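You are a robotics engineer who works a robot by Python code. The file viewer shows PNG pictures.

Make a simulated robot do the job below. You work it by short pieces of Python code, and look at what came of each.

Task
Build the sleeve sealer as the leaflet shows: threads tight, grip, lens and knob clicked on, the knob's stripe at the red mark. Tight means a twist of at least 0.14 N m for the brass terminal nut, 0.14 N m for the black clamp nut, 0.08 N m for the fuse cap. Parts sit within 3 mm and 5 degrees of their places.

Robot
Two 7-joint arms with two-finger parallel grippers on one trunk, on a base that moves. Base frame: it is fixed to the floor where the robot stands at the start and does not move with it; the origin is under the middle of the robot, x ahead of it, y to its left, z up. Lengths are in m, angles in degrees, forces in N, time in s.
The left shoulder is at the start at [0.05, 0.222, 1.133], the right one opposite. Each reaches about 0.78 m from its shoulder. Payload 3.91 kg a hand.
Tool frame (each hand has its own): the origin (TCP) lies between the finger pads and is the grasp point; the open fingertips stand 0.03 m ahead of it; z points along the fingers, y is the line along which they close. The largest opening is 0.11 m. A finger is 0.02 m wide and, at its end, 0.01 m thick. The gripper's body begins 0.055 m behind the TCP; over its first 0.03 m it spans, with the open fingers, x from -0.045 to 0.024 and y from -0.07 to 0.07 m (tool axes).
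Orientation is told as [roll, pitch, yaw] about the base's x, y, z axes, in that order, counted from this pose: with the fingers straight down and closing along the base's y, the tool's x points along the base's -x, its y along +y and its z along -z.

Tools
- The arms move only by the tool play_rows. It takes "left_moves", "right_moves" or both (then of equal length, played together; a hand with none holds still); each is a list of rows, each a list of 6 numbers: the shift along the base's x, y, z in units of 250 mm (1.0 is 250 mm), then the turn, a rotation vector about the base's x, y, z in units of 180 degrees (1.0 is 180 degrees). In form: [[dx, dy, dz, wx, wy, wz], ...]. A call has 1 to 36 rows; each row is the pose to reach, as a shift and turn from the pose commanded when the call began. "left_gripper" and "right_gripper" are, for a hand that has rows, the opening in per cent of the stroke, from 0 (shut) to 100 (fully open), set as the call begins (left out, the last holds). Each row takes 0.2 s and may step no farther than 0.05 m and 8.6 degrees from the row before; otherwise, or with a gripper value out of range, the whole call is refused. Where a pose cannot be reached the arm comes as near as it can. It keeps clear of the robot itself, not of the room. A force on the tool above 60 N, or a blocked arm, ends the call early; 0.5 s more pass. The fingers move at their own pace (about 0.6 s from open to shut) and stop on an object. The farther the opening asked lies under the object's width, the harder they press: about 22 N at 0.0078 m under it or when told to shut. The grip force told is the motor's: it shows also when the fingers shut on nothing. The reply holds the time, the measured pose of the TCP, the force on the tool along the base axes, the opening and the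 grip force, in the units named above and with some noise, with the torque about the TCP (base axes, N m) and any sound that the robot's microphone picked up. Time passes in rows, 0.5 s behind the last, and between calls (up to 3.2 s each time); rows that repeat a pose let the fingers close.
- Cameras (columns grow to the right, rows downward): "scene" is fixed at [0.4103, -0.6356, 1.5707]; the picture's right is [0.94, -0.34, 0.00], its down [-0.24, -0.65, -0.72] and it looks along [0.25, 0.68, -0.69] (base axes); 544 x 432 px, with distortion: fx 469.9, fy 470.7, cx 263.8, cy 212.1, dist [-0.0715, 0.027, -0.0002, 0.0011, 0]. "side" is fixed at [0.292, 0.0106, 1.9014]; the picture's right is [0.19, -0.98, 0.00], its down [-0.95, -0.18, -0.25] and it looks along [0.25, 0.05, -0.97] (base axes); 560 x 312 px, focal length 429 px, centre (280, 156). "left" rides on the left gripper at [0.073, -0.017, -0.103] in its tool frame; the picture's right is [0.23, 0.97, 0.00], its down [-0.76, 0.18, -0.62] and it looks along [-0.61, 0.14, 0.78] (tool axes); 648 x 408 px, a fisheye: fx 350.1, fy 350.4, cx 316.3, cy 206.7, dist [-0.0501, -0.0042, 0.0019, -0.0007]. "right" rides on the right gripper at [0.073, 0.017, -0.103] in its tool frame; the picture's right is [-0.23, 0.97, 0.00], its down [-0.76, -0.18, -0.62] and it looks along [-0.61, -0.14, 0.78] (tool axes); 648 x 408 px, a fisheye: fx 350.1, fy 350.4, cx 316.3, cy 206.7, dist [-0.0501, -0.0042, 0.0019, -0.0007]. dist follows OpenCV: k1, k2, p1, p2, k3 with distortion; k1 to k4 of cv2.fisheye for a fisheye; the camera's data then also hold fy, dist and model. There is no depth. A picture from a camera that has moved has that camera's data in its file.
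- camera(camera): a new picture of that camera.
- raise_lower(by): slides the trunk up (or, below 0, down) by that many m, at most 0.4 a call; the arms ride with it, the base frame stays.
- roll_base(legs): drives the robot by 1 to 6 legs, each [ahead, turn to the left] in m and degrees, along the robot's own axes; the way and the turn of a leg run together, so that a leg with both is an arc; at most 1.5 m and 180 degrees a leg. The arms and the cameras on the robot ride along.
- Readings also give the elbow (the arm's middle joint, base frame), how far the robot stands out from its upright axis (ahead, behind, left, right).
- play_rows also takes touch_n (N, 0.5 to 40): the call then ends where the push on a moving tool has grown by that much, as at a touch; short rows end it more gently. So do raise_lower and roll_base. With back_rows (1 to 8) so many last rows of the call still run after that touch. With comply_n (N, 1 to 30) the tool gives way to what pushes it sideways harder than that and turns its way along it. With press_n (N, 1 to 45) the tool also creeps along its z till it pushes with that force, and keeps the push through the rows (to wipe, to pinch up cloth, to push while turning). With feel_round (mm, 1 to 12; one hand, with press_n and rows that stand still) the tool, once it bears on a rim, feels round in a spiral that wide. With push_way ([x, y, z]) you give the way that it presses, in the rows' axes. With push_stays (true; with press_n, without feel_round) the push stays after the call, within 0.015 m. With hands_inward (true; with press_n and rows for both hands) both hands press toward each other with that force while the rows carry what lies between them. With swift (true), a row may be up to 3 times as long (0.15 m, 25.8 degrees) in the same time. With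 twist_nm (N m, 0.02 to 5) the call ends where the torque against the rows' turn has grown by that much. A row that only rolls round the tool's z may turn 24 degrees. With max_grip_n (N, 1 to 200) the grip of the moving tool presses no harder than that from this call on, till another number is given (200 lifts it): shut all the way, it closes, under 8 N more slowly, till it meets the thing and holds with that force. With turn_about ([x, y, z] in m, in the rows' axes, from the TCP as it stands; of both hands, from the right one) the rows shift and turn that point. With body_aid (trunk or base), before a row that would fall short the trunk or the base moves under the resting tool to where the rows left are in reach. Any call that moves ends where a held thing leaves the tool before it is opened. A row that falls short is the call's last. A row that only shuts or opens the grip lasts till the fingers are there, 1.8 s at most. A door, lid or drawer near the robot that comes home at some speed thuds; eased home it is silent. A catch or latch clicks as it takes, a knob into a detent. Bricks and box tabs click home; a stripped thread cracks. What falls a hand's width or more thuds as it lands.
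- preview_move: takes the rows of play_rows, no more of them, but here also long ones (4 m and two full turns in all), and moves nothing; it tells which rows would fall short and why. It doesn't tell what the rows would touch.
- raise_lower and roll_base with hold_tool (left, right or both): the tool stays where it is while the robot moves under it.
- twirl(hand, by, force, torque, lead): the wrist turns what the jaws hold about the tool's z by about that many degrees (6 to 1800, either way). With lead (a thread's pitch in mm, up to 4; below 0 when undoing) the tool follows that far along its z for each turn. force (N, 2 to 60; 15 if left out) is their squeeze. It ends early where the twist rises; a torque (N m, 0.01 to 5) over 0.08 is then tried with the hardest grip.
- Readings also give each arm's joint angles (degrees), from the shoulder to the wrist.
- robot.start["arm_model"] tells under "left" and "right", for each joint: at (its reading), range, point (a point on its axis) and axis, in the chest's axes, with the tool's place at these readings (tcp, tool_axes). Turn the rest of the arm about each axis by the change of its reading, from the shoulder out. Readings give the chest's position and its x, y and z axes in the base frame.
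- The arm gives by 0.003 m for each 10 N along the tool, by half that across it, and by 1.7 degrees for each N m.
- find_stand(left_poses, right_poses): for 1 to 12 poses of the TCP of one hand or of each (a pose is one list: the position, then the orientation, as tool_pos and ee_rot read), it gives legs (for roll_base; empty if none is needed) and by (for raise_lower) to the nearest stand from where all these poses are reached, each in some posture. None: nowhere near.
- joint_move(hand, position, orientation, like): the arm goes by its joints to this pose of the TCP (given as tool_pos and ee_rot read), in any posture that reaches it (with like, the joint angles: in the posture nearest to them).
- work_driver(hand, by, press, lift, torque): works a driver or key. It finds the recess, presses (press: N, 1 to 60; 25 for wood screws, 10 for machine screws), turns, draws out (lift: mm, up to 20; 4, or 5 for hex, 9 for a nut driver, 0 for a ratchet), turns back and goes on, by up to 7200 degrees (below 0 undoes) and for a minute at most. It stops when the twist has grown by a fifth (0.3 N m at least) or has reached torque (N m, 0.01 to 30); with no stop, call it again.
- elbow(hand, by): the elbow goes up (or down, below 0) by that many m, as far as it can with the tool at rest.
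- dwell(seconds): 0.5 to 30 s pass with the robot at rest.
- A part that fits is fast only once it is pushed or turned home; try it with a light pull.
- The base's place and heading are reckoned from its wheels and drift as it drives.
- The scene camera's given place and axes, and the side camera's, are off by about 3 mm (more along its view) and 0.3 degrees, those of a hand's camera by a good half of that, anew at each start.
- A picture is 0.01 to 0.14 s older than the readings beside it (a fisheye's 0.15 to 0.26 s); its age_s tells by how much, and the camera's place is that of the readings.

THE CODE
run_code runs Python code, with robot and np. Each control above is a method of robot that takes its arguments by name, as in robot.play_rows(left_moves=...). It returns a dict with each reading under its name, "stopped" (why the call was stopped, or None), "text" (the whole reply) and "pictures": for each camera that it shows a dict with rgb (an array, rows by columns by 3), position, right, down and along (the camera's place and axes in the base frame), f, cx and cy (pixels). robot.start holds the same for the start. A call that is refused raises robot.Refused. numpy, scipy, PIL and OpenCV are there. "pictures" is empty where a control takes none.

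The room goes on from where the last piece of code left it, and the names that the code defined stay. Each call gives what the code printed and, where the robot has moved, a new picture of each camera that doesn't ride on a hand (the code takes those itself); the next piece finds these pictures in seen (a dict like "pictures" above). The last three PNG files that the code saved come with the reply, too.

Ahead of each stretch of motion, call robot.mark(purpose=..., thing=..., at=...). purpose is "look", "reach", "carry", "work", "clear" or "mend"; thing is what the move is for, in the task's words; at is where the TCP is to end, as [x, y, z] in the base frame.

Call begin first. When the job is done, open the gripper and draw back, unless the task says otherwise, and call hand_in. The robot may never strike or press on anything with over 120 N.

Request:
begin()

```text
The code runs in /workdir/runs/start0.
t: 0.0
left_tool_pos: [0.472, 0.1171, 1.1622]
left_ee_rot: [0.0, 0.0, 0.1]
left_force: [0.0, -0.7, -0.4]
left_wrist_torque: [0.01, 0.0, -0.02]
left_opening: 0.1102
left_grasp_force: 0.0
left_joint angles: [111.5, 24.3, -80.3, 75.7, -74.4, 112.2, -123.8]
left_elbow: [0.3099, 0.3269, 1.238]
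right_tool_pos: [0.3683, -0.1647, 1.215]
right_ee_rot: [0.0, 0.0, 0.0]
right_force: [-0.3, -0.3, 0.2]
right_wrist_torque: [-0.04, -0.01, 0.03]
right_opening: 0.11
right_grasp_force: 0.0
right_joint angles: [124.1, 38.5, -81.3, 95.6, -57.8, 115.2, -113.4]
right_elbow: [0.2525, -0.3932, 1.274]
trunk travel left (down, up): [-0.375, 0.107]
robot x, y, heading: [0.0004, 0.0014, -0.2]
stands out: [0.519, 0.293, 0.395, 0.458]
chest position: [0.001, -0.0004, 1.1337]
chest axes: [[1.0, 0.0, 0.0], [0.0, 1.0, 0.0], [0.0, 0.0, 1.0]]
at 0 s; pictures: scene, side
```

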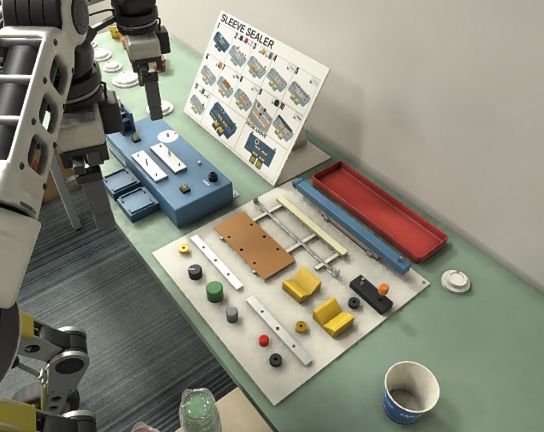

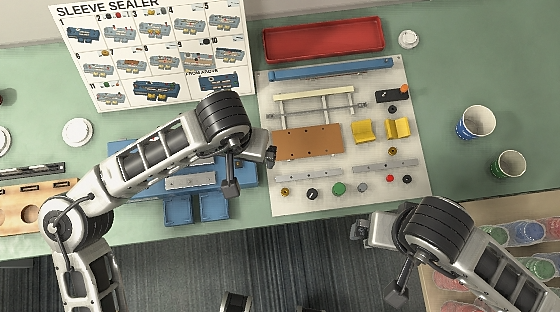

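```python
from PIL import Image
import cv2, json
print(robot.start.keys())
for k,v in robot.start.items():
    if k not in ('pictures','text'): print(k, v)
def save(p,name,scale=1,crop=None):
    im=Image.fromarray(np.asarray(p['rgb']).astype(np.uint8))
    if crop: im=im.crop(crop)
    if scale!=1: im=im.resize((int(im.width*scale),int(im.height*scale)),Image.LANCZOS)
    im.save(name)
P={}
for c in ['scene','side','left','right']:
    r=robot.camera(camera=c)
    P[c]=r['pictures'][c]
    print(c,{k:v for k,v in P[c].items() if k!='rgb'})
save(P['left'],'l.png',2); save(P['right'],'r.png',2); save(P['scene'],'s.png',5,(170,0,345,190))
```

```text
dict_keys(['stopped', 'text', 't', 'left_tool_pos', 'left_ee_rot', 'left_force', 'left_wrist_torque', 'left_opening', 'left_grasp_force', 'left_joint angles', 'left_elbow', 'right_tool_pos', 'right_ee_rot', 'right_force', 'right_wrist_torque', 'right_opening', 'right_grasp_force', 'right_joint angles', 'right_elbow', 'trunk travel left (down, up)', 'robot x, y, heading', 'stands out', 'chest position', 'chest axes', 'pictures', 'arm_model'])
stopped None
t 0.0
left_tool_pos [0.472, 0.1171, 1.1622]
left_ee_rot [0.0, 0.0, 0.1]
left_force [0.0, -0.7, -0.4]
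left_wrist_torque [0.01, 0.0, -0.02]
left_opening 0.1102
left_grasp_force 0.0
left_joint angles [111.5, 24.3, -80.3, 75.7, -74.4, 112.2, -123.8]
left_elbow [0.3099, 0.3269, 1.238]
right_tool_pos [0.3683, -0.1647, 1.215]
right_ee_rot [0.0, 0.0, 0.0]
right_force [-0.3, -0.3, 0.2]
right_wrist_torque [-0.04, -0.01, 0.03]
right_opening 0.11
right_grasp_force 0.0
right_joint angles [124.1, 38.5, -81.3, 95.6, -57.8, 115.2, -113.4]
right_elbow [0.2525, -0.3932, 1.274]
trunk travel left (down, up) [-0.375, 0.107]
robot x, y, heading [0.0004, 0.0014, -0.2]
stands out [0.519, 0.293, 0.395, 0.458]
chest position [0.001, -0.0004, 1.1337]
chest axes [[1.0, 0.0, 0.0], [0.0, 1.0, 0.0], [0.0, 0.0, 1.0]]
arm_model {'left': {'at': [111.5, 24.34, -80.32, 75.72, -74.42, 112.21, -123.76], 'range': [[-66.0, 170.0], [-23.0, 147.0], [-147.0, 147.0], [2.0, 144.0], [-164.0, 164.0], [-115.0, 115.0], [-172.0, 172.0]], 'point': [[0.05, 0.1578, 0.0], [0.05, 0.2222, 0.0], [0.1257, 0.259, 0.0298], [0.3086, 0.3269, 0.1055], [0.371, 0.2685, 0.1453], [0.472, 0.1179, 0.2194], [0.472, 0.1179, 0.1644]], 'axis': [[0.0, -1.0, 0.0], [-0.3665, 0.0, 0.9304], [-0.8477, -0.4122, -0.334], [0.4258, -0.1532, -0.8918], [-0.5156, 0.7688, -0.3783], [0.8305, 0.557, -0.0002], [0.0, 0.0004, 1.0]], 'slides': [False, False, False, False, False, False, False], 'tcp': [0.472, 0.1179, 0.0294], 'tool_axes': [[-1.0, -0.0015, 0.0], [-0.0015, 1.0, -0.0004], [0.0, -0.0004, -1.0]]}, 'right': {'at': [124.07, 38.5, -81.28, 95.59, -57.82, 115.16, -113.42], 'range': [[-66.0, 170.0], [-23.0, 147.0], [-147.0, 147.0], [2.0, 144.0], [-164.0, 164.0], [-115.0, 115.0], [-172.0, 172.0]], 'point': [[0.05, -0.1578, 0.0], [0.05, -0.2222, 0.0], [0.1079, -0.2778, 0.0391], [0.2514, -0.392, 0.1399], [0.2983, -0.3264, 0.1887], [0.3687, -0.1637, 0.272], [0.3687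, -0.1637, 0.217]], 'axis': [[0.0, -1.0, 0.0], [0.5602, 0.0, -0.8284], [0.6483, -0.6226, 0.4384], [-0.6318, -0.1186, 0.766], [0.3597, 0.8305, 0.4253], [-0.9176, 0.3974, -0.0001], [0.0001, 0.0001, -1.0]], 'slides': [False, False, False, False, False, False, False], 'tcp': [0.3688, -0.1637, 0.082], 'tool_axes': [[-1.0, 0.0, -0.0001], [0.0, 1.0, 0.0001], [0.0001, 0.0001, -1.0]]}}
scene {'position': array([ 0.4103, -0.6356,  1.5707]), 'right': array([ 0.9398, -0.3417,  0.    ]), 'down': array([-0.2375, -0.6531, -0.7191]), 'along': array([ 0.2457,  0.6758, -0.6949]), 'f': 469.9, 'cx': 263.8, 'cy': 212.1, 'fy': 470.7, 'dist': array([-0.0715,  0.027 , -0.0002,  0.0011,  0.    ]), 'model': 'radial', 'age_s': 0.099}
side {'position': array([0.292 , 0.0106, 1.9014]), 'right': array([ 0.1857, -0.9826,  0.    ]), 'down': array([-0.9509, -0.1797, -0.252 ]), 'along': array([ 0.2476,  0.0468, -0.9677]), 'f': 428.6, 'cx': 280.0, 'cy': 156.0, 'age_s': 0.113}
left {'position': array([0.3987, 0.1015, 1.2647]), 'right': array([-2.299e-01,  9.732e-01, -5.000e-04]), 'down': array([0.7616, 0.1803, 0.6224]), 'along': array([ 0.6059,  0.1428, -0.7826]), 'f': 350.1, 'cx': 316.3, 'cy': 206.7, 'fy': 350.4, 'dist': array([-0.0501, -0.0042,  0.0019, -0.0007]), 'model': 'fisheye', 'age_s': 0.185}
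right {'position': array([ 0.2973, -0.1468,  1.3165]), 'right': array([2.296e-01, 9.732e-01, 4.000e-04]), 'down': array([ 0.7611, -0.1799,  0.6232]), 'along': array([ 0.6066, -0.1428, -0.7821]), 'f': 350.1, 'cx': 316.3, 'cy': 206.7, 'fy': 350.4, 'dist': array([-0.0501, -0.0042,  0.0019, -0.0007]), 'model': 'fisheye', 'age_s': 0.233}
at 0 s; pictures: l.png, r.png, s.png
```

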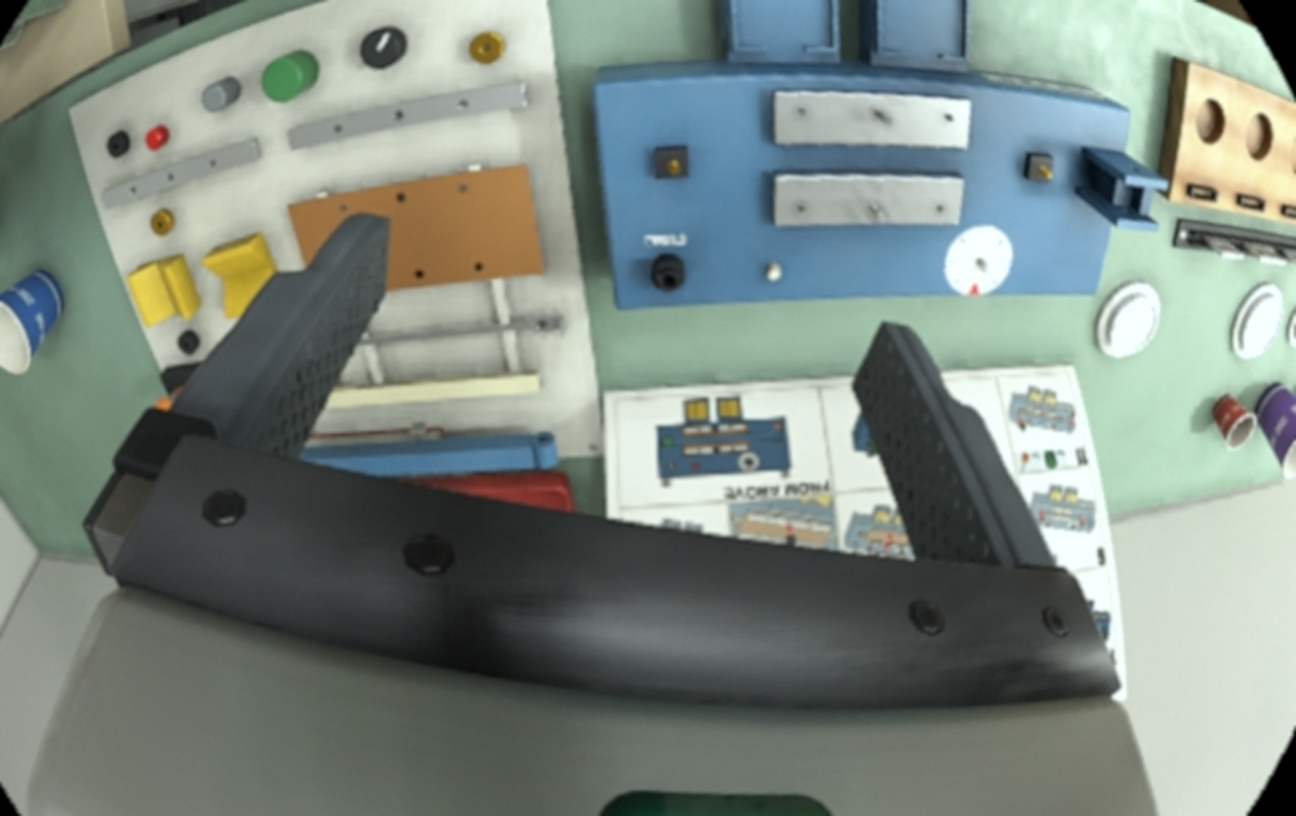

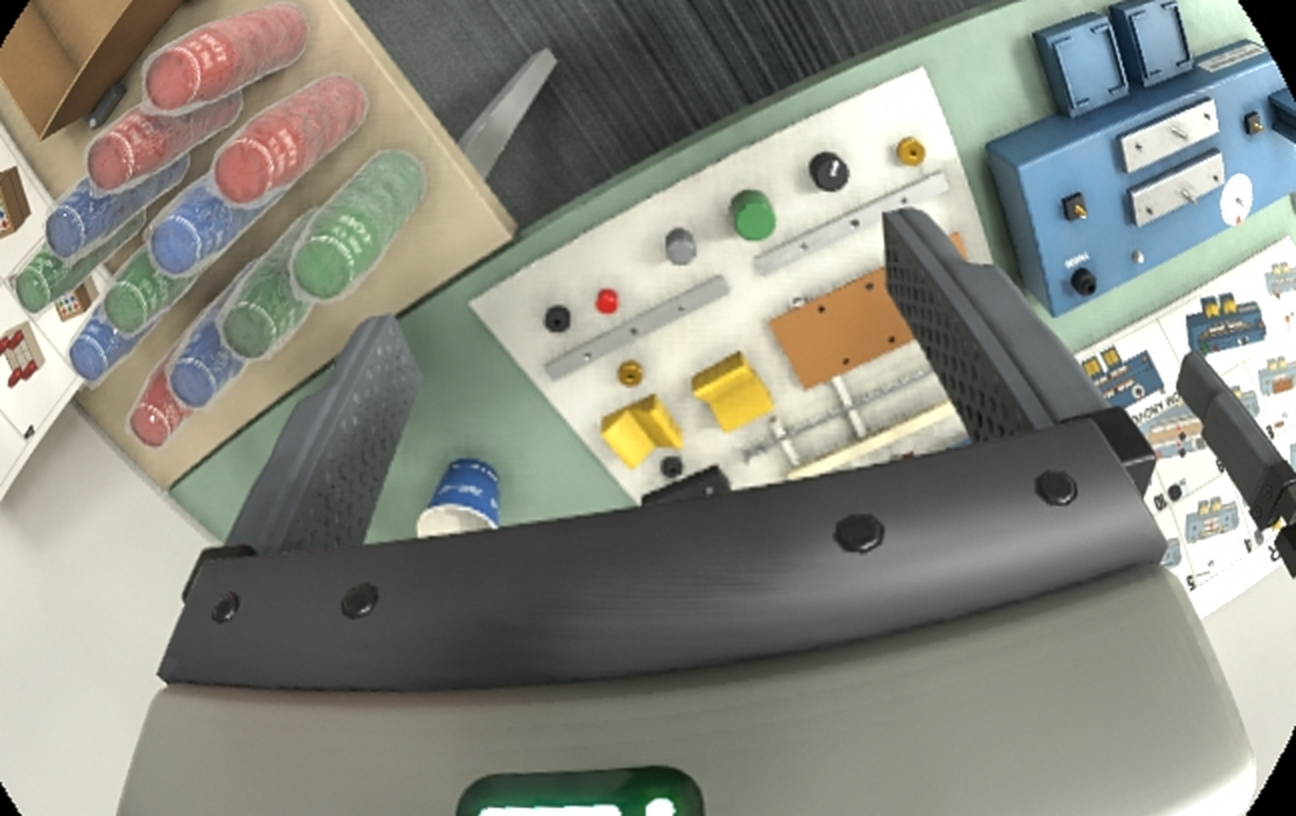

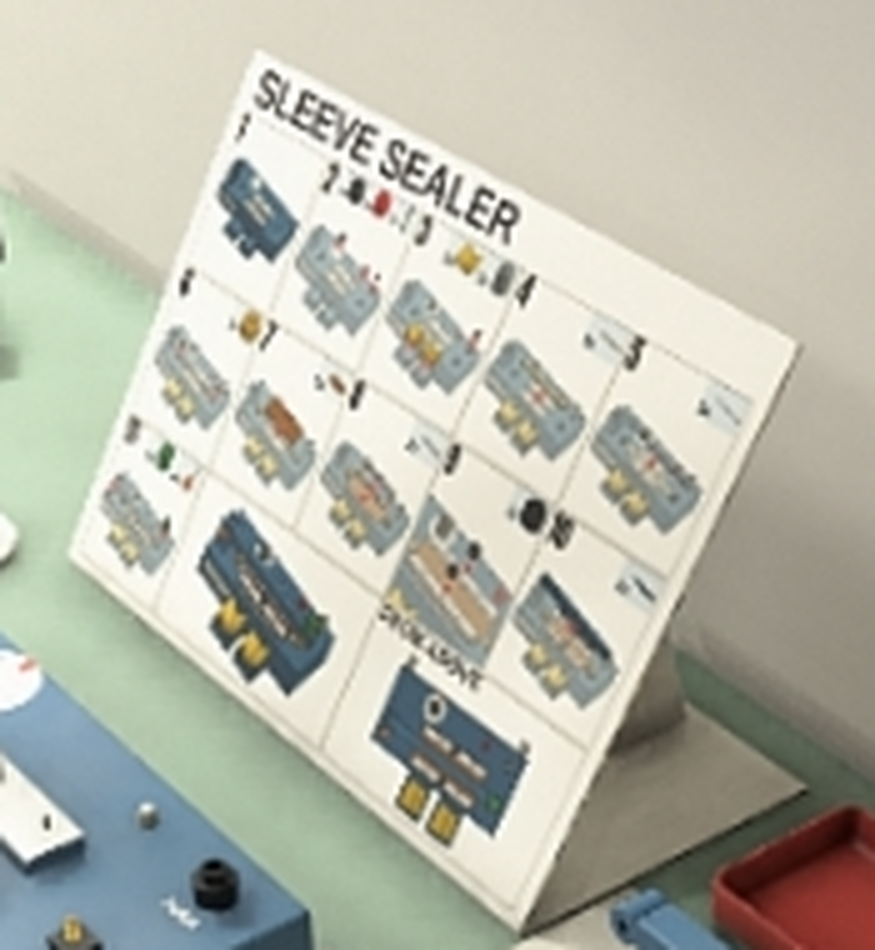

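```python
save(P['side'],'a.png',6,(45,0,260,120)); save(P['side'],'b.png',6,(250,10,440,230)); save(P['scene'],'c.png',4,(140,150,460,410))
```

```text
at 0 s; pictures: a.png, b.png, c.png
```

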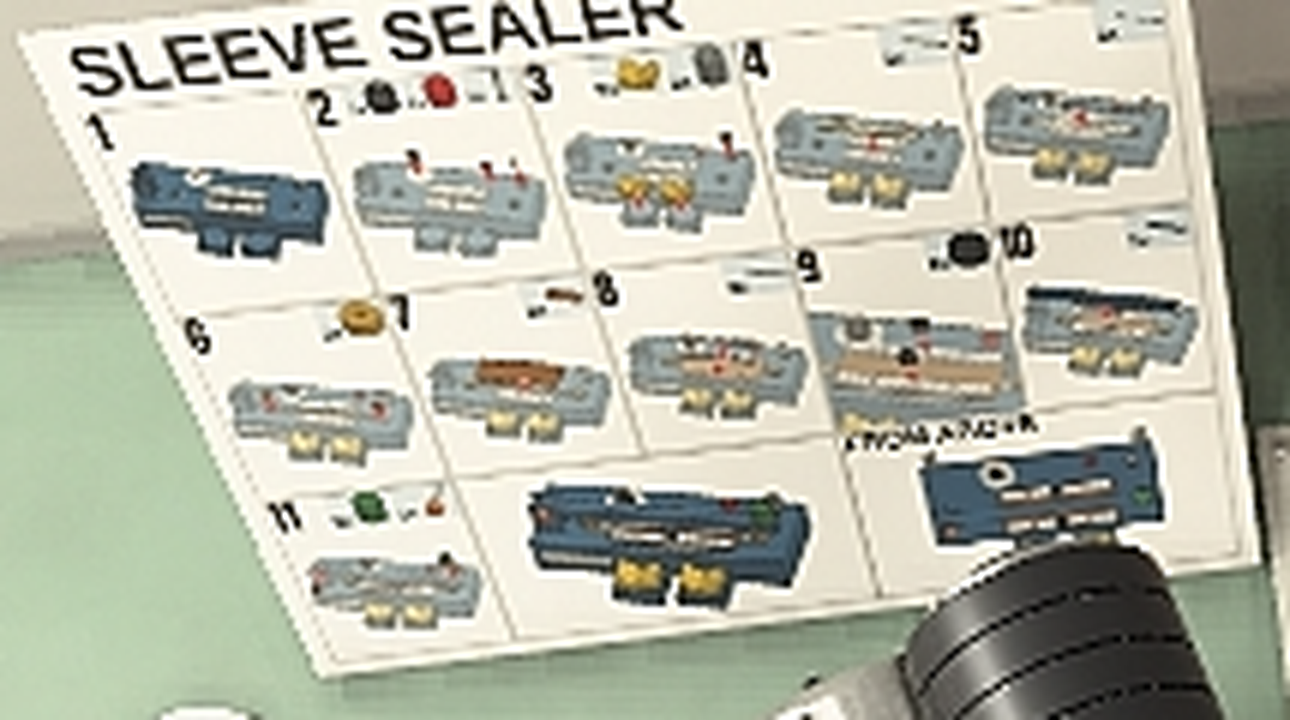

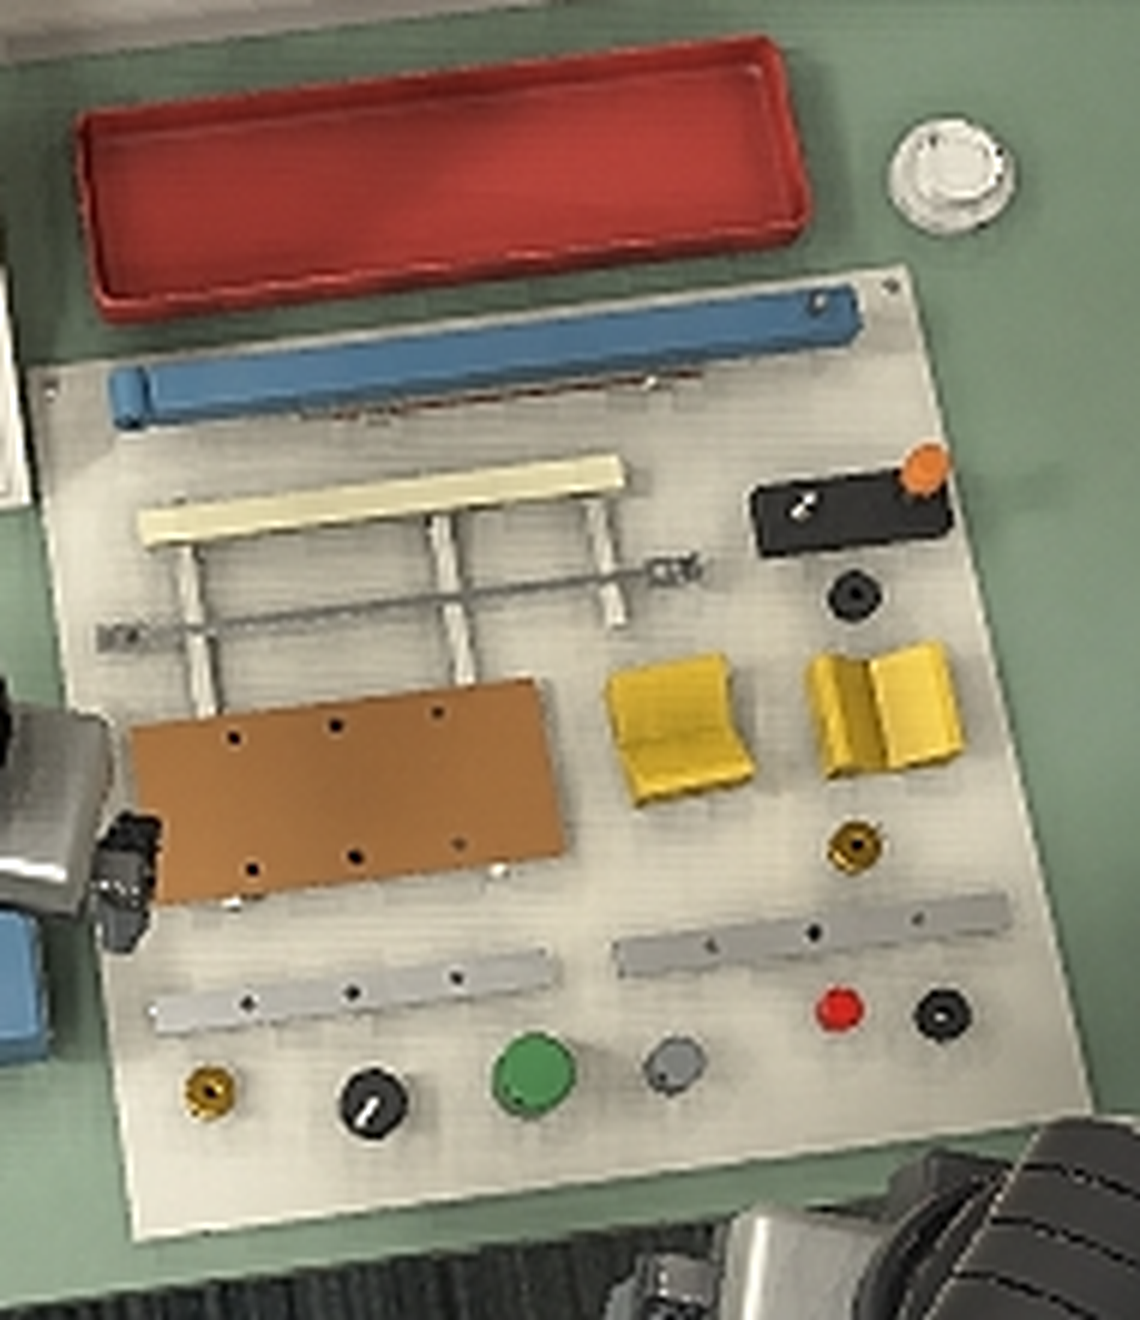

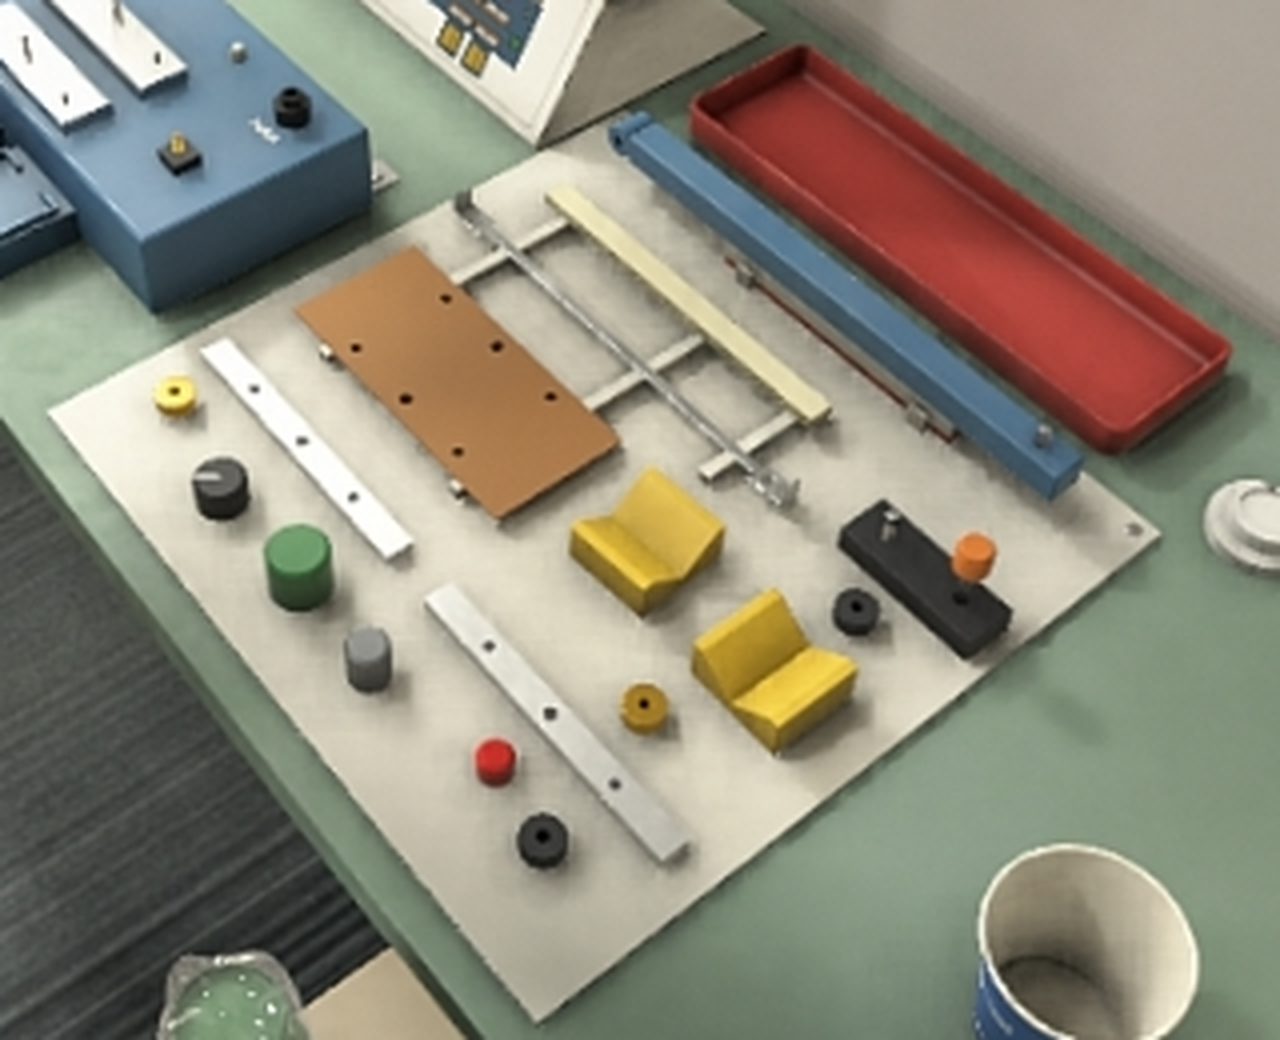

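```python
from scipy.spatial.transform import Rotation as Rot
from scipy.optimize import least_squares
from PIL import ImageDraw
np.set_printoptions(precision=4,suppress=True,linewidth=160)
def camR(p): 
    M=np.array([p['right'],p['down'],p['along']],float)
    U,_,Vt=np.linalg.svd(M); return U@Vt
def proj(p,X):
    X=np.atleast_2d(np.asarray(X,float)); Y=(X-np.asarray(p['position']))@camR(p).T
    fx=p['f']; fy=p.get('fy',fx); m=p.get('model')
    if m=='fisheye':
        r=np.hypot(Y[:,0],Y[:,1]); th=np.arctan2(r,Y[:,2]); k=p['dist']
        td=th*(1+k[0]*th**2+k[1]*th**4+k[2]*th**6+k[3]*th**8); s=td/np.maximum(r,1e-12)
        x=Y[:,0]*s;y=Y[:,1]*s
    else:
        x=Y[:,0]/Y[:,2];y=Y[:,1]/Y[:,2]
        if m=='radial':
            k1,k2,p1,p2,k3=p['dist']; r2=x*x+y*y; c=1+k1*r2+k2*r2**2+k3*r2**3
            x,y=x*c+2*p1*x*y+p2*(r2+2*x*x), y*c+p1*(r2+2*y*y)+2*p2*x*y
    return np.stack([fx*x+p['cx'],fy*y+p['cy']],1)
def ray(p,uv):
    uv=np.atleast_2d(np.asarray(uv,float)); fx=p['f']; fy=p.get('fy',fx); m=p.get('model')
    x=(uv[:,0]-p['cx'])/fx; y=(uv[:,1]-p['cy'])/fy
    if m=='fisheye':
        td=np.hypot(x,y); th=td.copy(); k=p['dist']
        for i in range(30): th=td/(1+k[0]*th**2+k[1]*th**4+k[2]*th**6+k[3]*th**8)
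        s=np.sin(th)/np.maximum(td,1e-12); d=np.stack([x*s,y*s,np.cos(th)],1)
    else:
        if m=='radial':
            k1,k2,p1,p2,k3=p['dist']; x0,y0=x.copy(),y.copy()
            for i in range(30):
                r2=x*x+y*y; c=1+k1*r2+k2*r2**2+k3*r2**3
                x,y=(x0-2*p1*x*y-p2*(r2+2*x*x))/c,(y0-p1*(r2+2*y*y)-2*p2*x*y)/c
        d=np.stack([x,y,np.ones_like(x)],1); d/=np.linalg.norm(d,axis=1)[:,None]
    return d@camR(p)
def onz(p,uv,z):
    d=ray(p,uv); o=np.asarray(p['position']); r=o+d*((z-o[2])/d[:,2])[:,None]
    return r[0] if len(r)==1 else r
def tri(obs):
    A=np.zeros((3,3));b=np.zeros(3)
    for p,uv in obs:
        d=ray(p,uv)[0]; M=np.eye(3)-np.outer(d,d); A+=M; b+=M@np.asarray(p['position'])
    X=np.linalg.solve(A,b)
    return X,[np.round(proj(p,X)[0]-uv,1).tolist() for p,uv in obs]
def c2(u,v,s,x0=0,y0=0): return np.array([(u+.5)/s-.5+x0,(v+.5)/s-.5+y0])
sb=lambda u,v:(P['side'],c2(u,v,6,250,10)); sc=lambda u,v:(P['scene'],c2(u,v,4,140,150))
lf=lambda u,v:(P['left'],c2(u,v,2)); rt=lambda u,v:(P['right'],c2(u,v,2))
print('mat near-left',tri([sb(133,1240),sc(48,411),rt(922,67)]))
print('mat near-right',tri([sc(540,1022),rt(470,301),lf(70,106)]))
print('mat far-right',tri([sb(906,265),sc(1161,535)]))
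print('brass1',tri([sb(209,1090),sc(174,391),rt(911,150),lf(486,47)]))
print('brass2',tri([sb(857,845),sc(644,704),rt(630,374),lf(161,221)]))
print('knob',tri([sb(373,1102),sc(220,478),rt(830,171),lf(381,47)]))
print('green',tri([sb(536,1073),sc(298,551),rt(753,217),lf(284,78)]))
print('cloth mid near',tri([sb(355,857),sc(405,399),rt(821,309),lf(401,198)]))
print('fuse holder',tri([sc(292,96),rt(1086,283),lf(667,273)]))
print('lamp',tri([sc(238,48),rt(1138,257),lf(772,272)]))
print('term R',tri([sc(178,138),rt(1081,211),lf(673,166)]))
print('base near right top',tri([sc(140,240),rt(987,146),lf(597,70)]))
print('base far right top',tri([sc(366,128),rt(1055,315),lf(617,308)]))
sa=lambda u,v:(P['side'],c2(u,v,6,45,0)); ss=lambda u,v:(P['scene'],c2(u,v,5,170,0))
print('leaf BL',tri([sa(320,678),ss(68,555),lf(1074,367)]))
print('leaf BR',tri([sa(1260,562),ss(520,932),lf(604,392)]))
print('leaf TL',tri([sa(18,35),ss(258,48)]))
```

```text
mat near-left (array([0.4106, 0.05  , 0.8268]), [[1.6, 0.2], [0.6, 1.3], [4.1, -0.5]])
mat near-right (array([ 0.5345, -0.3386,  0.8249]), [[-1.3, 1.1], [0.7, 0.6], [-0.1, 0.7]])
mat far-right (array([ 0.919 , -0.2119,  0.8198]), [[-0.1, 0.2], [0.3, -0.1]])
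brass1 (array([0.4743, 0.0293, 0.8399]), [[1.8, 1.0], [0.3, 1.4], [4.1, 0.9], [0.9, 0.5]])
brass2 (array([ 0.63  , -0.2232,  0.8367]), [[1.2, 1.3], [-0.4, 1.2], [2.7, 0.8], [0.3, 1.3]])
knob (array([ 0.4815, -0.0378,  0.8435]), [[1.4, 0.9], [-0.2, 1.5], [4.0, 1.0], [0.3, 0.6]])
green (array([ 0.5043, -0.101 ,  0.8532]), [[1.3, 0.8], [-0.4, 1.5], [4.0, 1.3], [0.0, 0.3]])
cloth mid near (array([ 0.589 , -0.0258,  0.8396]), [[6.7, 0.4], [3.2, 4.2], [20.9, -7.9], [-8.5, 1.7]])
fuse holder (array([0.5768, 0.1619, 0.9013]), [[-0.9, 3.0], [3.3, 1.4], [-1.5, 1.9]])
lamp (array([0.5621, 0.2231, 0.8954]), [[-0.3, 2.4], [3.1, 1.0], [-1.6, 1.0]])
term R (array([0.51  , 0.1475, 0.9041]), [[-0.4, 2.2], [3.3, 1.0], [-1.9, 1.0]])
base near right top (array([0.4707, 0.0908, 0.8776]), [[-1.6, 7.1], [12.2, 5.2], [-6.4, -0.4]])
base far right top (array([0.6134, 0.1407, 0.8863]), [[-0.6, 2.2], [2.4, 1.4], [-0.8, 0.7]])
leaf BL (array([0.593 , 0.5544, 0.8342]), [[1.0, -0.1], [-0.0, 1.4], [2.5, 1.9]])
leaf BR (array([0.7228, 0.1582, 0.831 ]), [[1.2, 0.7], [-0.4, 0.8], [2.2, 2.6]])
leaf TL (array([0.7355, 0.6004, 1.0955]), [[0.1, -1.1], [-0.7, 0.5]])
at 0 s; pictures: none, as the robot has not moved
```

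```python
save(P['scene'],'a.png',2.5); save(P['side'],'b.png',2.5); save(P['left'],'c.png',4.5,(290,0,600,170))
```

```text
at 0 s; pictures: a.png, b.png, c.png
```

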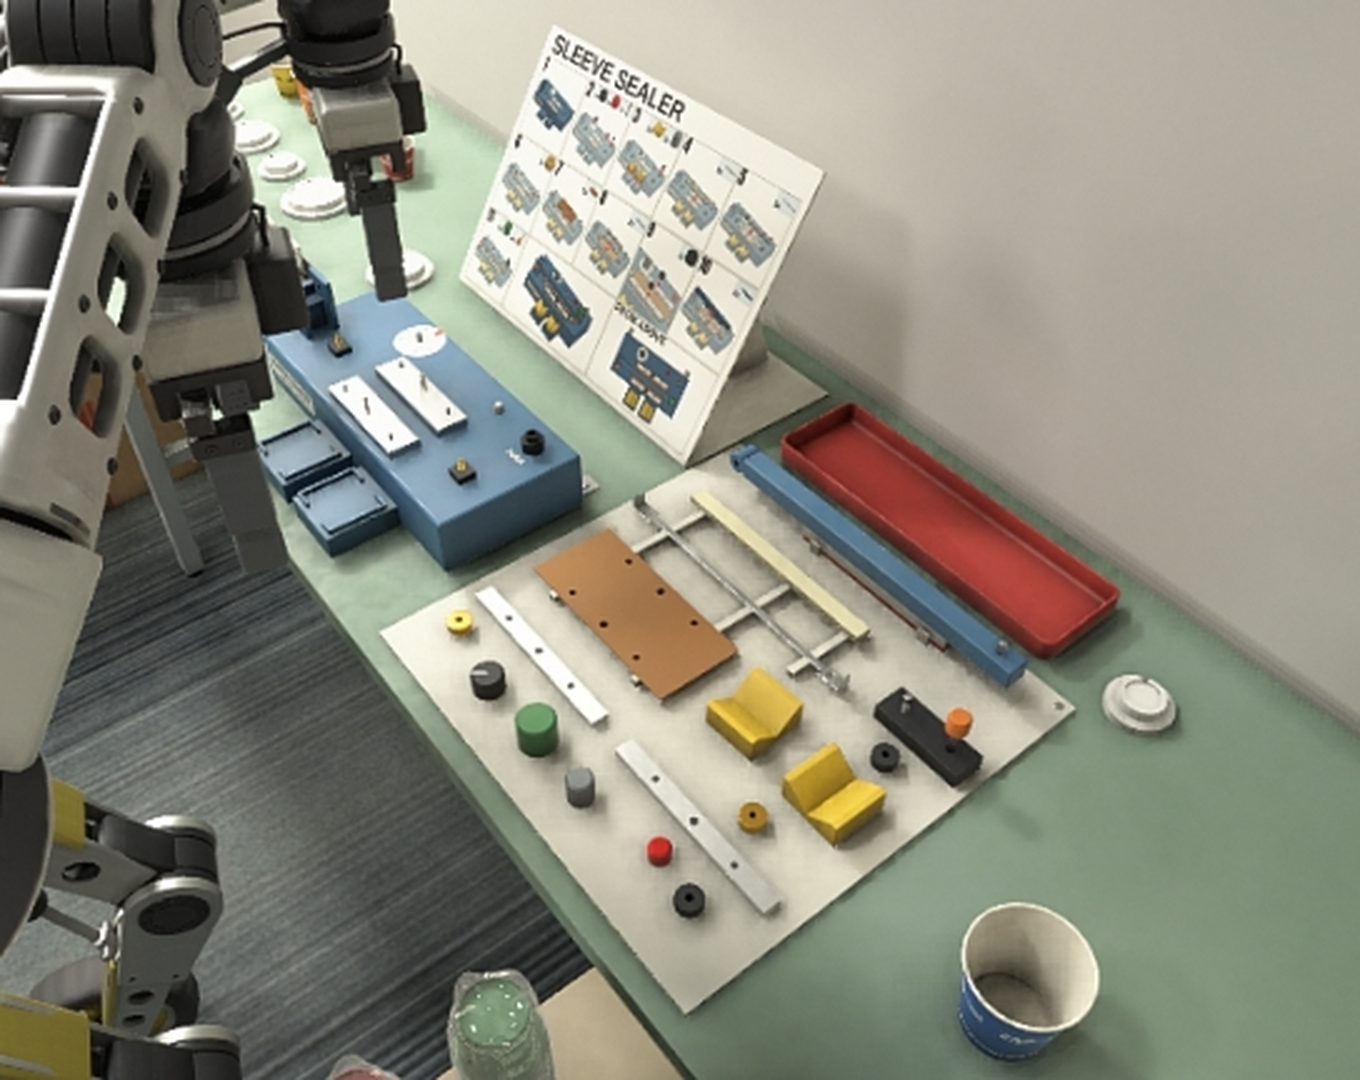

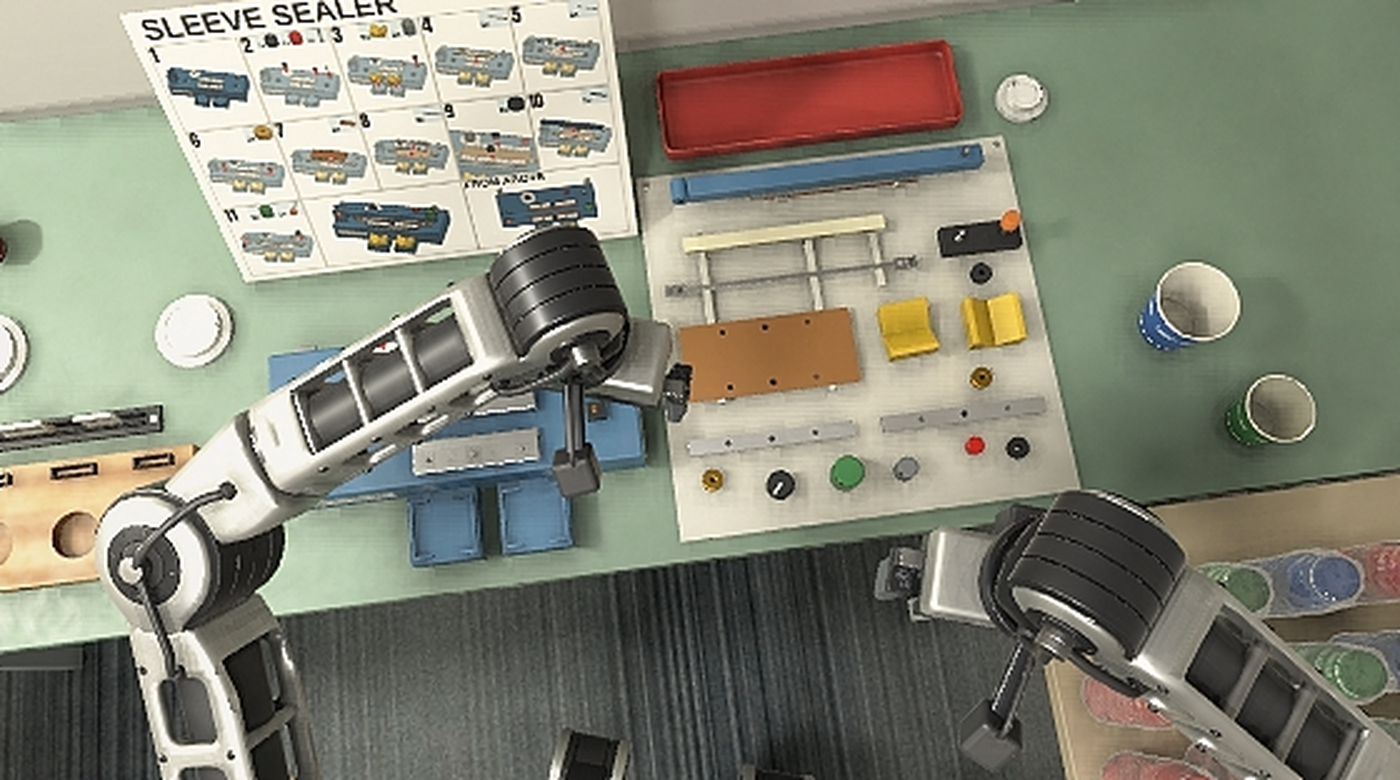

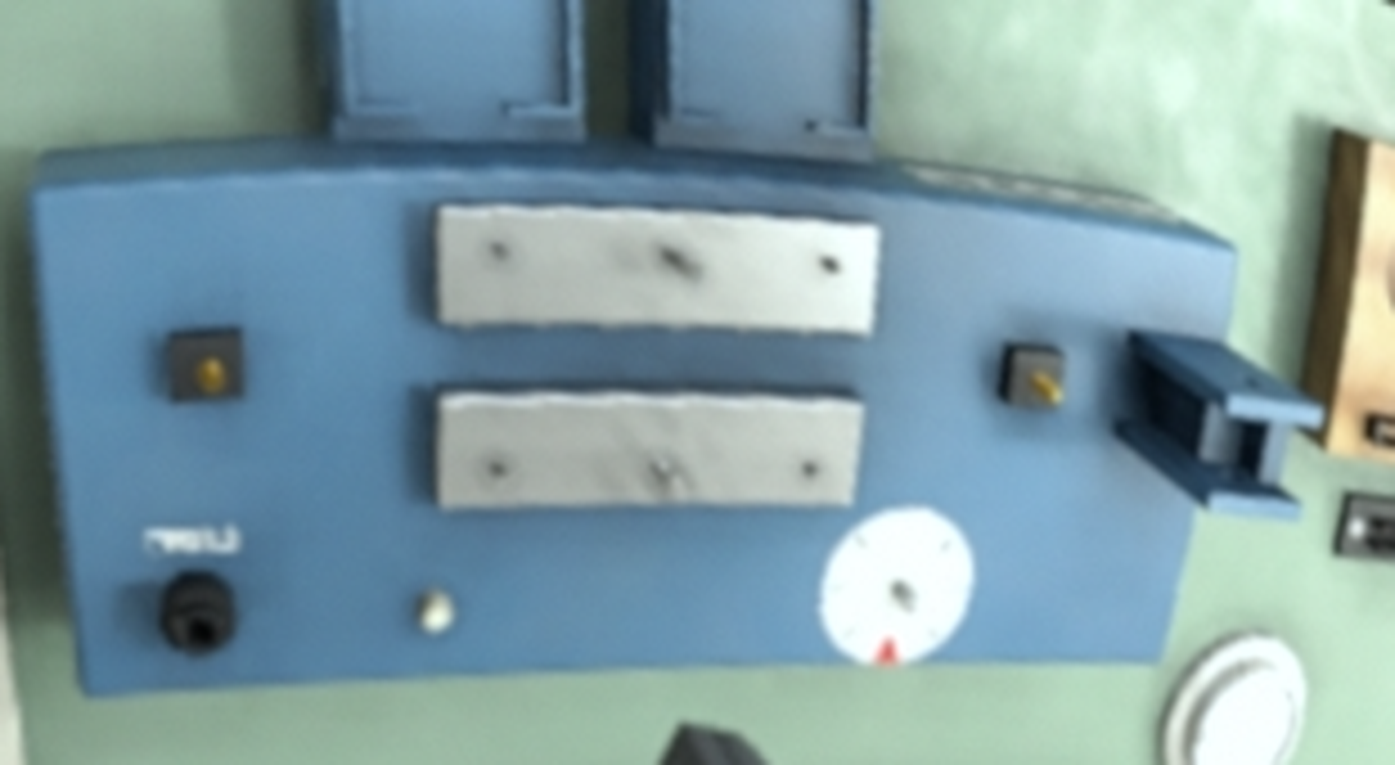

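```python
AM=robot.start['arm_model']
R0=np.diag([-1.,1,-1])
def Rz(d): return Rot.from_euler('z',d,degrees=True).as_matrix()
def Ry(d): return Rot.from_euler('y',d,degrees=True).as_matrix()
def Rx(d): return Rot.from_euler('x',d,degrees=True).as_matrix()
def rpy2R(r): return Rot.from_euler('xyz',r,degrees=True).as_matrix()@R0
def R2rpy(R): return Rot.from_matrix(R@R0.T).as_euler('xyz',degrees=True)
def fk(hand,q,pts=False):
    m=AM[hand]; R=np.eye(3); t=np.zeros(3); out=[]
    for i in range(7):
        a=np.array(m['axis'][i]);a=a/np.linalg.norm(a);p=np.array(m['point'][i])
        out.append(R@p+t)
        Ri=Rot.from_rotvec(a*np.radians(q[i]-m['at'][i])).as_matrix()
        t=t+R@(p-Ri@p); R=R@Ri
    r=(R@np.array(m['tcp'])+t, R@np.array(m['tool_axes']).T)
    return r+(out,) if pts else r
def ik(hand,p,R,q0=None,w=0.00002):
    m=AM[hand]; lo,hi=np.array(m['range']).T; q0=np.array(m['at'] if q0 is None else q0,float); q0=np.clip(q0,lo+.6,hi-.6)
    def f(q):
        a,B=fk(hand,q); return np.r_[a-p,0.2*Rot.from_matrix(B@R.T).as_rotvec(),w*(q-q0)]
    s=least_squares(f,q0,bounds=(lo+.5,hi-.5)); e=f(s.x)
    return s.x,np.linalg.norm(e[:3]),np.degrees(np.linalg.norm(e[3:6])/.2)
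s25=lambda u,v:(P['scene'],c2(u,v,2.5)); d25=lambda u,v:(P['side'],c2(u,v,2.5))
print('left knee',tri([s25(180,850),d25(595,750)])); print('right knee',tri([s25(180,1060),d25(778,785)]))
for z in (.5,.6,.7): print('box corner',z,onz(P['right'],c2(515,232,2),z),onz(P['scene'],c2(594,968,2.5),z), onz(P['side'],c2(1046,660,2.5),z))
TH=17.7; W=Rz(TH)
for n,uv in dict(edge1=(400,605),edge2=(800,545),edge3=(1380,472)).items(): print(n,W.T@onz(P['side'],c2(*uv,2.5),.825))
parts=dict(brass1=(209,1090,.838),knob=(373,1102,.845),green=(536,1073,.853),cap=(676,1063,.85),lens=(840,1008,.84),black1=(943,1014,.838),brass2=(857,845,.838),black2=(855,595,.838),cr1=(680,725,.85),cr2=(885,710,.85),bar1=(352,992,.833),bar2=(814,933,.833),cloth=(346,791,.835),elem=(400,602,.835),strip=(382,500,.84),arm=(490,357,.86),fuse=(808,500,.86),pin=(927,468,.9))
for n,(u,v,z) in parts.items(): print(n,W.T@onz(P['side'],c2(u,v,6,250,10),z))
for n,(u,v,z) in dict(termR=(212,373,.9),termL=(1047,388,.9),dial=(900,595,.89),lamp=(435,612,.895),fuse=(198,622,.9),studN=(678,262,.9),studF=(668,475,.9),hinge=(1255,383,.93)).items(): print(n,W.T@onz(P['left'],c2(u,v,4.5,290,0),z))
```

```text
left knee (array([0.1676, 0.1191, 0.5155]), [[2.6, -1.1], [0.0, 2.3]])
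right knee (array([ 0.1637, -0.1096,  0.5348]), [[6.3, -3.4], [0.5, 5.0]])
box corner 0.5 [ 0.6077 -0.3744  0.5   ] [ 0.5245 -0.1358  0.5   ] [ 0.3851 -0.4175  0.5   ]
box corner 0.6 [ 0.5697 -0.3465  0.6   ] [ 0.5139 -0.1825  0.6   ] [ 0.3785 -0.387   0.6   ]
box corner 0.7 [ 0.5317 -0.3186  0.7   ] [ 0.5032 -0.2291  0.7   ] [ 0.3718 -0.3564  0.7   ]
edge1 [0.3789 0.2083 0.825 ]
edge2 [ 0.3892 -0.192   0.825 ]
edge3 [ 0.3905 -0.7887  0.825 ]
brass1 [ 0.4641 -0.1123  0.838 ]
knob [ 0.4496 -0.179   0.845 ]
green [ 0.4522 -0.2468  0.853 ]
cap [ 0.4497 -0.3055  0.85  ]
lens [ 0.4661 -0.3802  0.84  ]
black1 [ 0.4586 -0.4234  0.838 ]
brass2 [ 0.5357 -0.4013  0.838 ]
black2 [ 0.6481 -0.4218  0.838 ]
cr1 [ 0.5947 -0.3322  0.85  ]
cr2 [ 0.5906 -0.4208  0.85  ]
bar1 [ 0.4994 -0.1779  0.833 ]
bar2 [ 0.5008 -0.3773  0.833 ]
cloth [ 0.5872 -0.1874  0.835 ]
elem [ 0.6704 -0.223   0.835 ]
strip [ 0.7171 -0.2213  0.84  ]
arm [ 0.7703 -0.2756  0.86  ]
fuse [ 0.6863 -0.4026  0.86  ]
pin [ 0.6789 -0.4424  0.9   ]
termR [ 0.5307 -0.0118  0.9   ]
termL [0.5304 0.2195 0.9   ]
dial [0.6014 0.186  0.89  ]
lamp [0.6022 0.0443 0.895 ]
fuse [ 0.5991 -0.019   0.9   ]
studN [0.5028 0.1043 0.9   ]
studF [0.5611 0.105  0.9   ]
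hinge [0.5115 0.2738 0.93  ]
at 0 s; pictures: none, as the robot has not moved
```

```python
def pose(u,v,z,yaw): return list(W@np.array([u,v,z]))+[0,0,yaw+TH]
need=[(0.77,-0.276,0.87,-90),(0.68,-0.44,0.90,-90),(0.45,-0.18,0.865,-90),(0.45,-0.3,0.865,-90),(0.53,0.22,0.93,-90),(0.60,0.186,0.92,-90),(0.43,0.07,0.89,-90),(0.43,0.14,0.89,-90),(0.53,0.11,0.98,-90),(0.46,0.275,0.96,-90),(0.77,-0.276,0.98,-90),(0.46,-0.11,0.86,-90)]
r=robot.find_stand(right_poses=[pose(*n) for n in need]); print(r['text'])
for u0,v0,h,zc in [(0.18,0.05,0,1.133),(0.16,0.05,8,1.133),(0.2,0.03,0,1.18)]:
    print(u0,v0,h,zc)
    for (u,v,z,y) in need:
        Rc=Rz(h); p=Rc.T@(np.array([u-u0,v-v0,z-zc])); q,e,a=ik('right',p,Rz(y-h)@R0,[70,30,-50,80,-50,70,-50])
        print('  ',(u,v),np.round(q),round(e,4),round(a,1))
for i in range(6):
    r=robot.camera(camera='right'); print(r.keys() if i==0 else '', r['pictures']['right']['position'], r['pictures']['right']['along'], r.get('right_tool_pos'))
print(r['text'])
```

```text
legs: [[0.0, 45.0], [0.2121, 0.0], [0.0, -15.0]]
by: 0.1
0.18 0.05 0 1.133
   (0.77, -0.276) [ 81.  33. -86.  46. -95.  84. -77.] 0.0 0.0
   (0.68, -0.44) [ 76.  60. -75.  61. -97.  89. -90.] 0.0 0.0
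   (0.45, -0.18) [  53.   69.  -71.  141. -110.   90.  -20.] 0.0 0.0
   (0.45, -0.3) [  50.   94.  -70.  134. -102.   74.  -48.] 0.0 0.0
   (0.53, 0.22) [ 91. -17. -93.  73. -88.  87.  -0.] 0.0 0.0
   (0.6, 0.186) [ 89. -12. -93.  65. -90.  87. -13.] 0.0 0.0
   (0.43, 0.07) [  76.   10.  -91.  122. -103.   95.   22.] 0.0 0.0
   (0.43, 0.14) [  81.   -4.  -94.  109. -100.   90.   22.] 0.0 0.0
   (0.53, 0.11) [ 94.   5. -87.  98. -86.  93.   3.] 0.0 0.0
   (0.46, 0.275) [ 94. -22. -90.  78. -86.  85.  11.] 0.0149 4.1
   (0.77, -0.276) [ 92.  34. -84.  48. -94.  96. -76.] 0.0 0.0
   (0.46, -0.11) [  58.   51.  -78.  137. -113.   95.   -8.] 0.0 0.0
0.16 0.05 8 1.133
   (0.77, -0.276) [ 78.  45. -82.  51. -96.  84. -76.] 0.0 0.0
   (0.68, -0.44) [ 71.  70. -70.  63. -97.  88. -90.] 0.0 0.0
   (0.45, -0.18) [  50.   80.  -69.  143. -109.   84.  -20.] 0.0 0.0
   (0.45, -0.3) [  50.  105.  -75.  135. -100.   66.  -49.] 0.0 0.0
   (0.53, 0.22) [ 89.  -7. -92.  78. -90.  88.   3.] 0.0 0.0
   (0.6, 0.186) [ 88.  -2. -91.  70. -92.  88. -10.] 0.0 0.0
   (0.43, 0.07) [  73.   19.  -87.  125. -105.   97.   23.] 0.0 0.0
   (0.43, 0.14) [  78.    5.  -91.  112. -102.   92.   24.] 0.0 0.0
   (0.53, 0.11) [ 91.  15. -85. 102. -87.  95.   6.] 0.0 0.0
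   (0.46, 0.275) [ 95. -19. -92.  74. -84.  88.  11.] 0.0 0.0
   (0.77, -0.276) [ 90.  46. -81.  53. -96.  97. -75.] 0.0 0.0
   (0.46, -0.11) [  54.   61.  -73.  139. -112.   93.   -7.] 0.0 0.0
0.2 0.03 0 1.18
   (0.77, -0.276) [ 75.  35. -86.  54. -97.  79. -71.] 0.0 0.0
   (0.68, -0.44) [ 68.  63. -74.  69. -98.  83. -84.] 0.0 0.0
   (0.45, -0.18) [  45.   64.  -76.  140. -123.   87.  -15.] 0.0 0.0
   (0.45, -0.3) [  44.   90.  -76.  135. -114.   68.  -40.] 0.0 0.0
   (0.53, 0.22) [ 85. -21. -97.  70. -93.  84.   2.] 0.0 0.0
   (0.6, 0.186) [ 83. -16. -96.  63. -94.  83. -10.] 0.0 0.0
   (0.43, 0.07) [  68.    6.  -95.  119. -113.   95.   23.] 0.0 0.0
   (0.43, 0.14) [  73.   -8.  -98.  104. -108.   89.   24.] 0.0 0.0
   (0.53, 0.11) [ 88.   1. -90.  99. -92.  90.   7.] 0.0 0.0
   (0.46, 0.275) [ 82. -22. -90.  81. -99.  85.  13.] 0.0268 7.2
   (0.77, -0.276) [ 85.  39. -83.  60. -95.  92. -69.] 0.0 0.0
   (0.46, -0.11) [  51.   47.  -83.  135. -124.   93.   -4.] 0.0 0.0
dict_keys(['stopped', 'text', 'taken', 'pictures']) [ 0.2973 -0.1468  1.3165] [ 0.6066 -0.1428 -0.7821] None
 [ 0.2973 -0.1468  1.3165] [ 0.6066 -0.1428 -0.7821] None
 [ 0.2973 -0.1468  1.3165] [ 0.6066 -0.1428 -0.7821] None
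 [ 0.2973 -0.1468  1.3165] [ 0.6066 -0.1428 -0.7821] None
 [ 0.2973 -0.1468  1.3165] [ 0.6066 -0.1428 -0.7821] None
 [ 0.2973 -0.1468  1.3165] [ 0.6066 -0.1428 -0.7821] None
taken
at 0 s; pictures: scene, side
```

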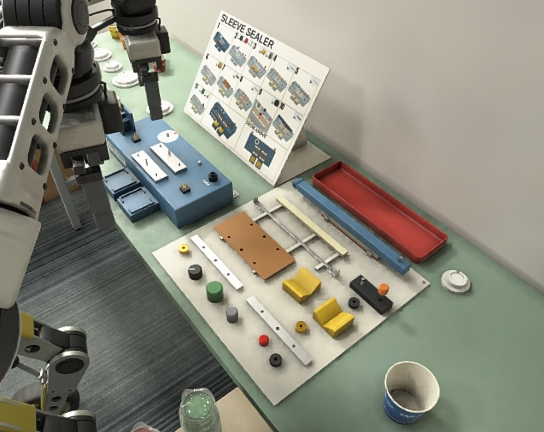

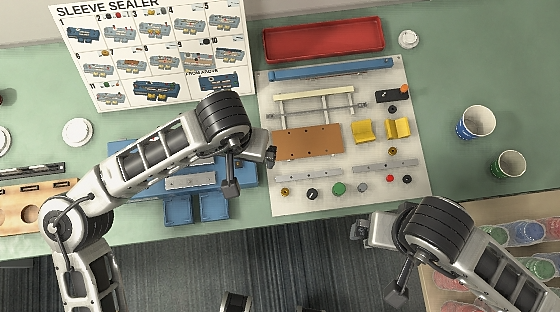

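```python
def shot(c,n=6):
    ps=[robot.camera(camera=c)['pictures'][c] for i in range(n)]
    p=dict(ps[-1]); p['rgb']=np.mean([np.asarray(q['rgb'],float) for q in ps],0); p['name']=c
    return p
S0={c:shot(c,8) for c in ['scene','side','left','right']}
LAST=dict(robot.start)
def show(r,hands=('left','right')):
    global LAST; LAST=r
    print('t',r.get('t'),'stopped:',r.get('stopped'))
    print(r['text'])
robot.mark(purpose='reach',thing='sleeve sealer base and its parts',at=[0.54,0.18,1.295])
r=robot.roll_base(legs=[[0,45],[0.197,0],[0,-15]]); show(r)
r=robot.raise_lower(by=0.08); show(r)
```

```text
t 4.9 stopped: None
t: 4.9
left_tool_pos: [0.4872, 0.4701, 1.1625]
left_ee_rot: [0.1, -0.1, 29.8]
left_force: [-0.3, 0.4, 0.5]
left_wrist_torque: [-0.01, 0.02, -0.02]
left_opening: 0.1102
left_grasp_force: 0.1
left_joint angles: [111.5, 24.3, -80.3, 75.8, -74.4, 112.2, -123.7]
left_elbow: [0.2407, 0.5703, 1.2381]
right_tool_pos: [0.5379, 0.1752, 1.2151]
right_ee_rot: [0.0, -0.1, 29.7]
right_force: [0.2, -0.3, -0.3]
right_wrist_torque: [0.05, -0.01, -0.04]
right_opening: 0.11
right_grasp_force: 0.0
right_joint angles: [124.0, 38.5, -81.2, 95.6, -57.9, 115.2, -113.4]
right_elbow: [0.5464, -0.0787, 1.2727]
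trunk travel left (down, up): [-0.375, 0.107]
robot x, y, heading: [0.1386, 0.138, 29.6]
stands out: [0.519, 0.293, 0.394, 0.458]
chest position: [0.1352, 0.1361, 1.133]
chest axes: [[0.8691, 0.4946, 0.0], [-0.4946, 0.8691, 0.0], [0.0, 0.0, 1.0]]
t 6.4 stopped: None
t: 6.4
left_tool_pos: [0.4874, 0.4723, 1.241]
left_ee_rot: [0.1, 0.0, 29.8]
left_force: [0.2, -0.9, 0.3]
left_wrist_torque: [0.04, 0.01, -0.02]
left_opening: 0.1102
left_grasp_force: 0.1
left_joint angles: [111.2, 24.3, -80.1, 75.8, -74.7, 112.3, -123.7]
left_elbow: [0.245, 0.5678, 1.3176]
right_tool_pos: [0.5371, 0.1746, 1.2933]
right_ee_rot: [0.0, 0.0, 29.7]
right_force: [-0.3, -0.5, 0.6]
right_wrist_torque: [-0.01, 0.05, 0.0]
right_opening: 0.11
right_grasp_force: 0.0
right_joint angles: [123.8, 38.6, -81.1, 95.8, -58.0, 115.2, -113.3]
right_elbow: [0.553, -0.0794, 1.352]
trunk travel left (down, up): [-0.455, 0.027]
robot x, y, heading: [0.1386, 0.138, 29.6]
stands out: [0.52, 0.293, 0.395, 0.458]
chest position: [0.1362, 0.1359, 1.2133]
chest axes: [[0.8693, 0.4944, -0.0003], [-0.4944, 0.8693, 0.0], [0.0002, 0.0001, 1.0]]
at 6 s; pictures: scene, side
```

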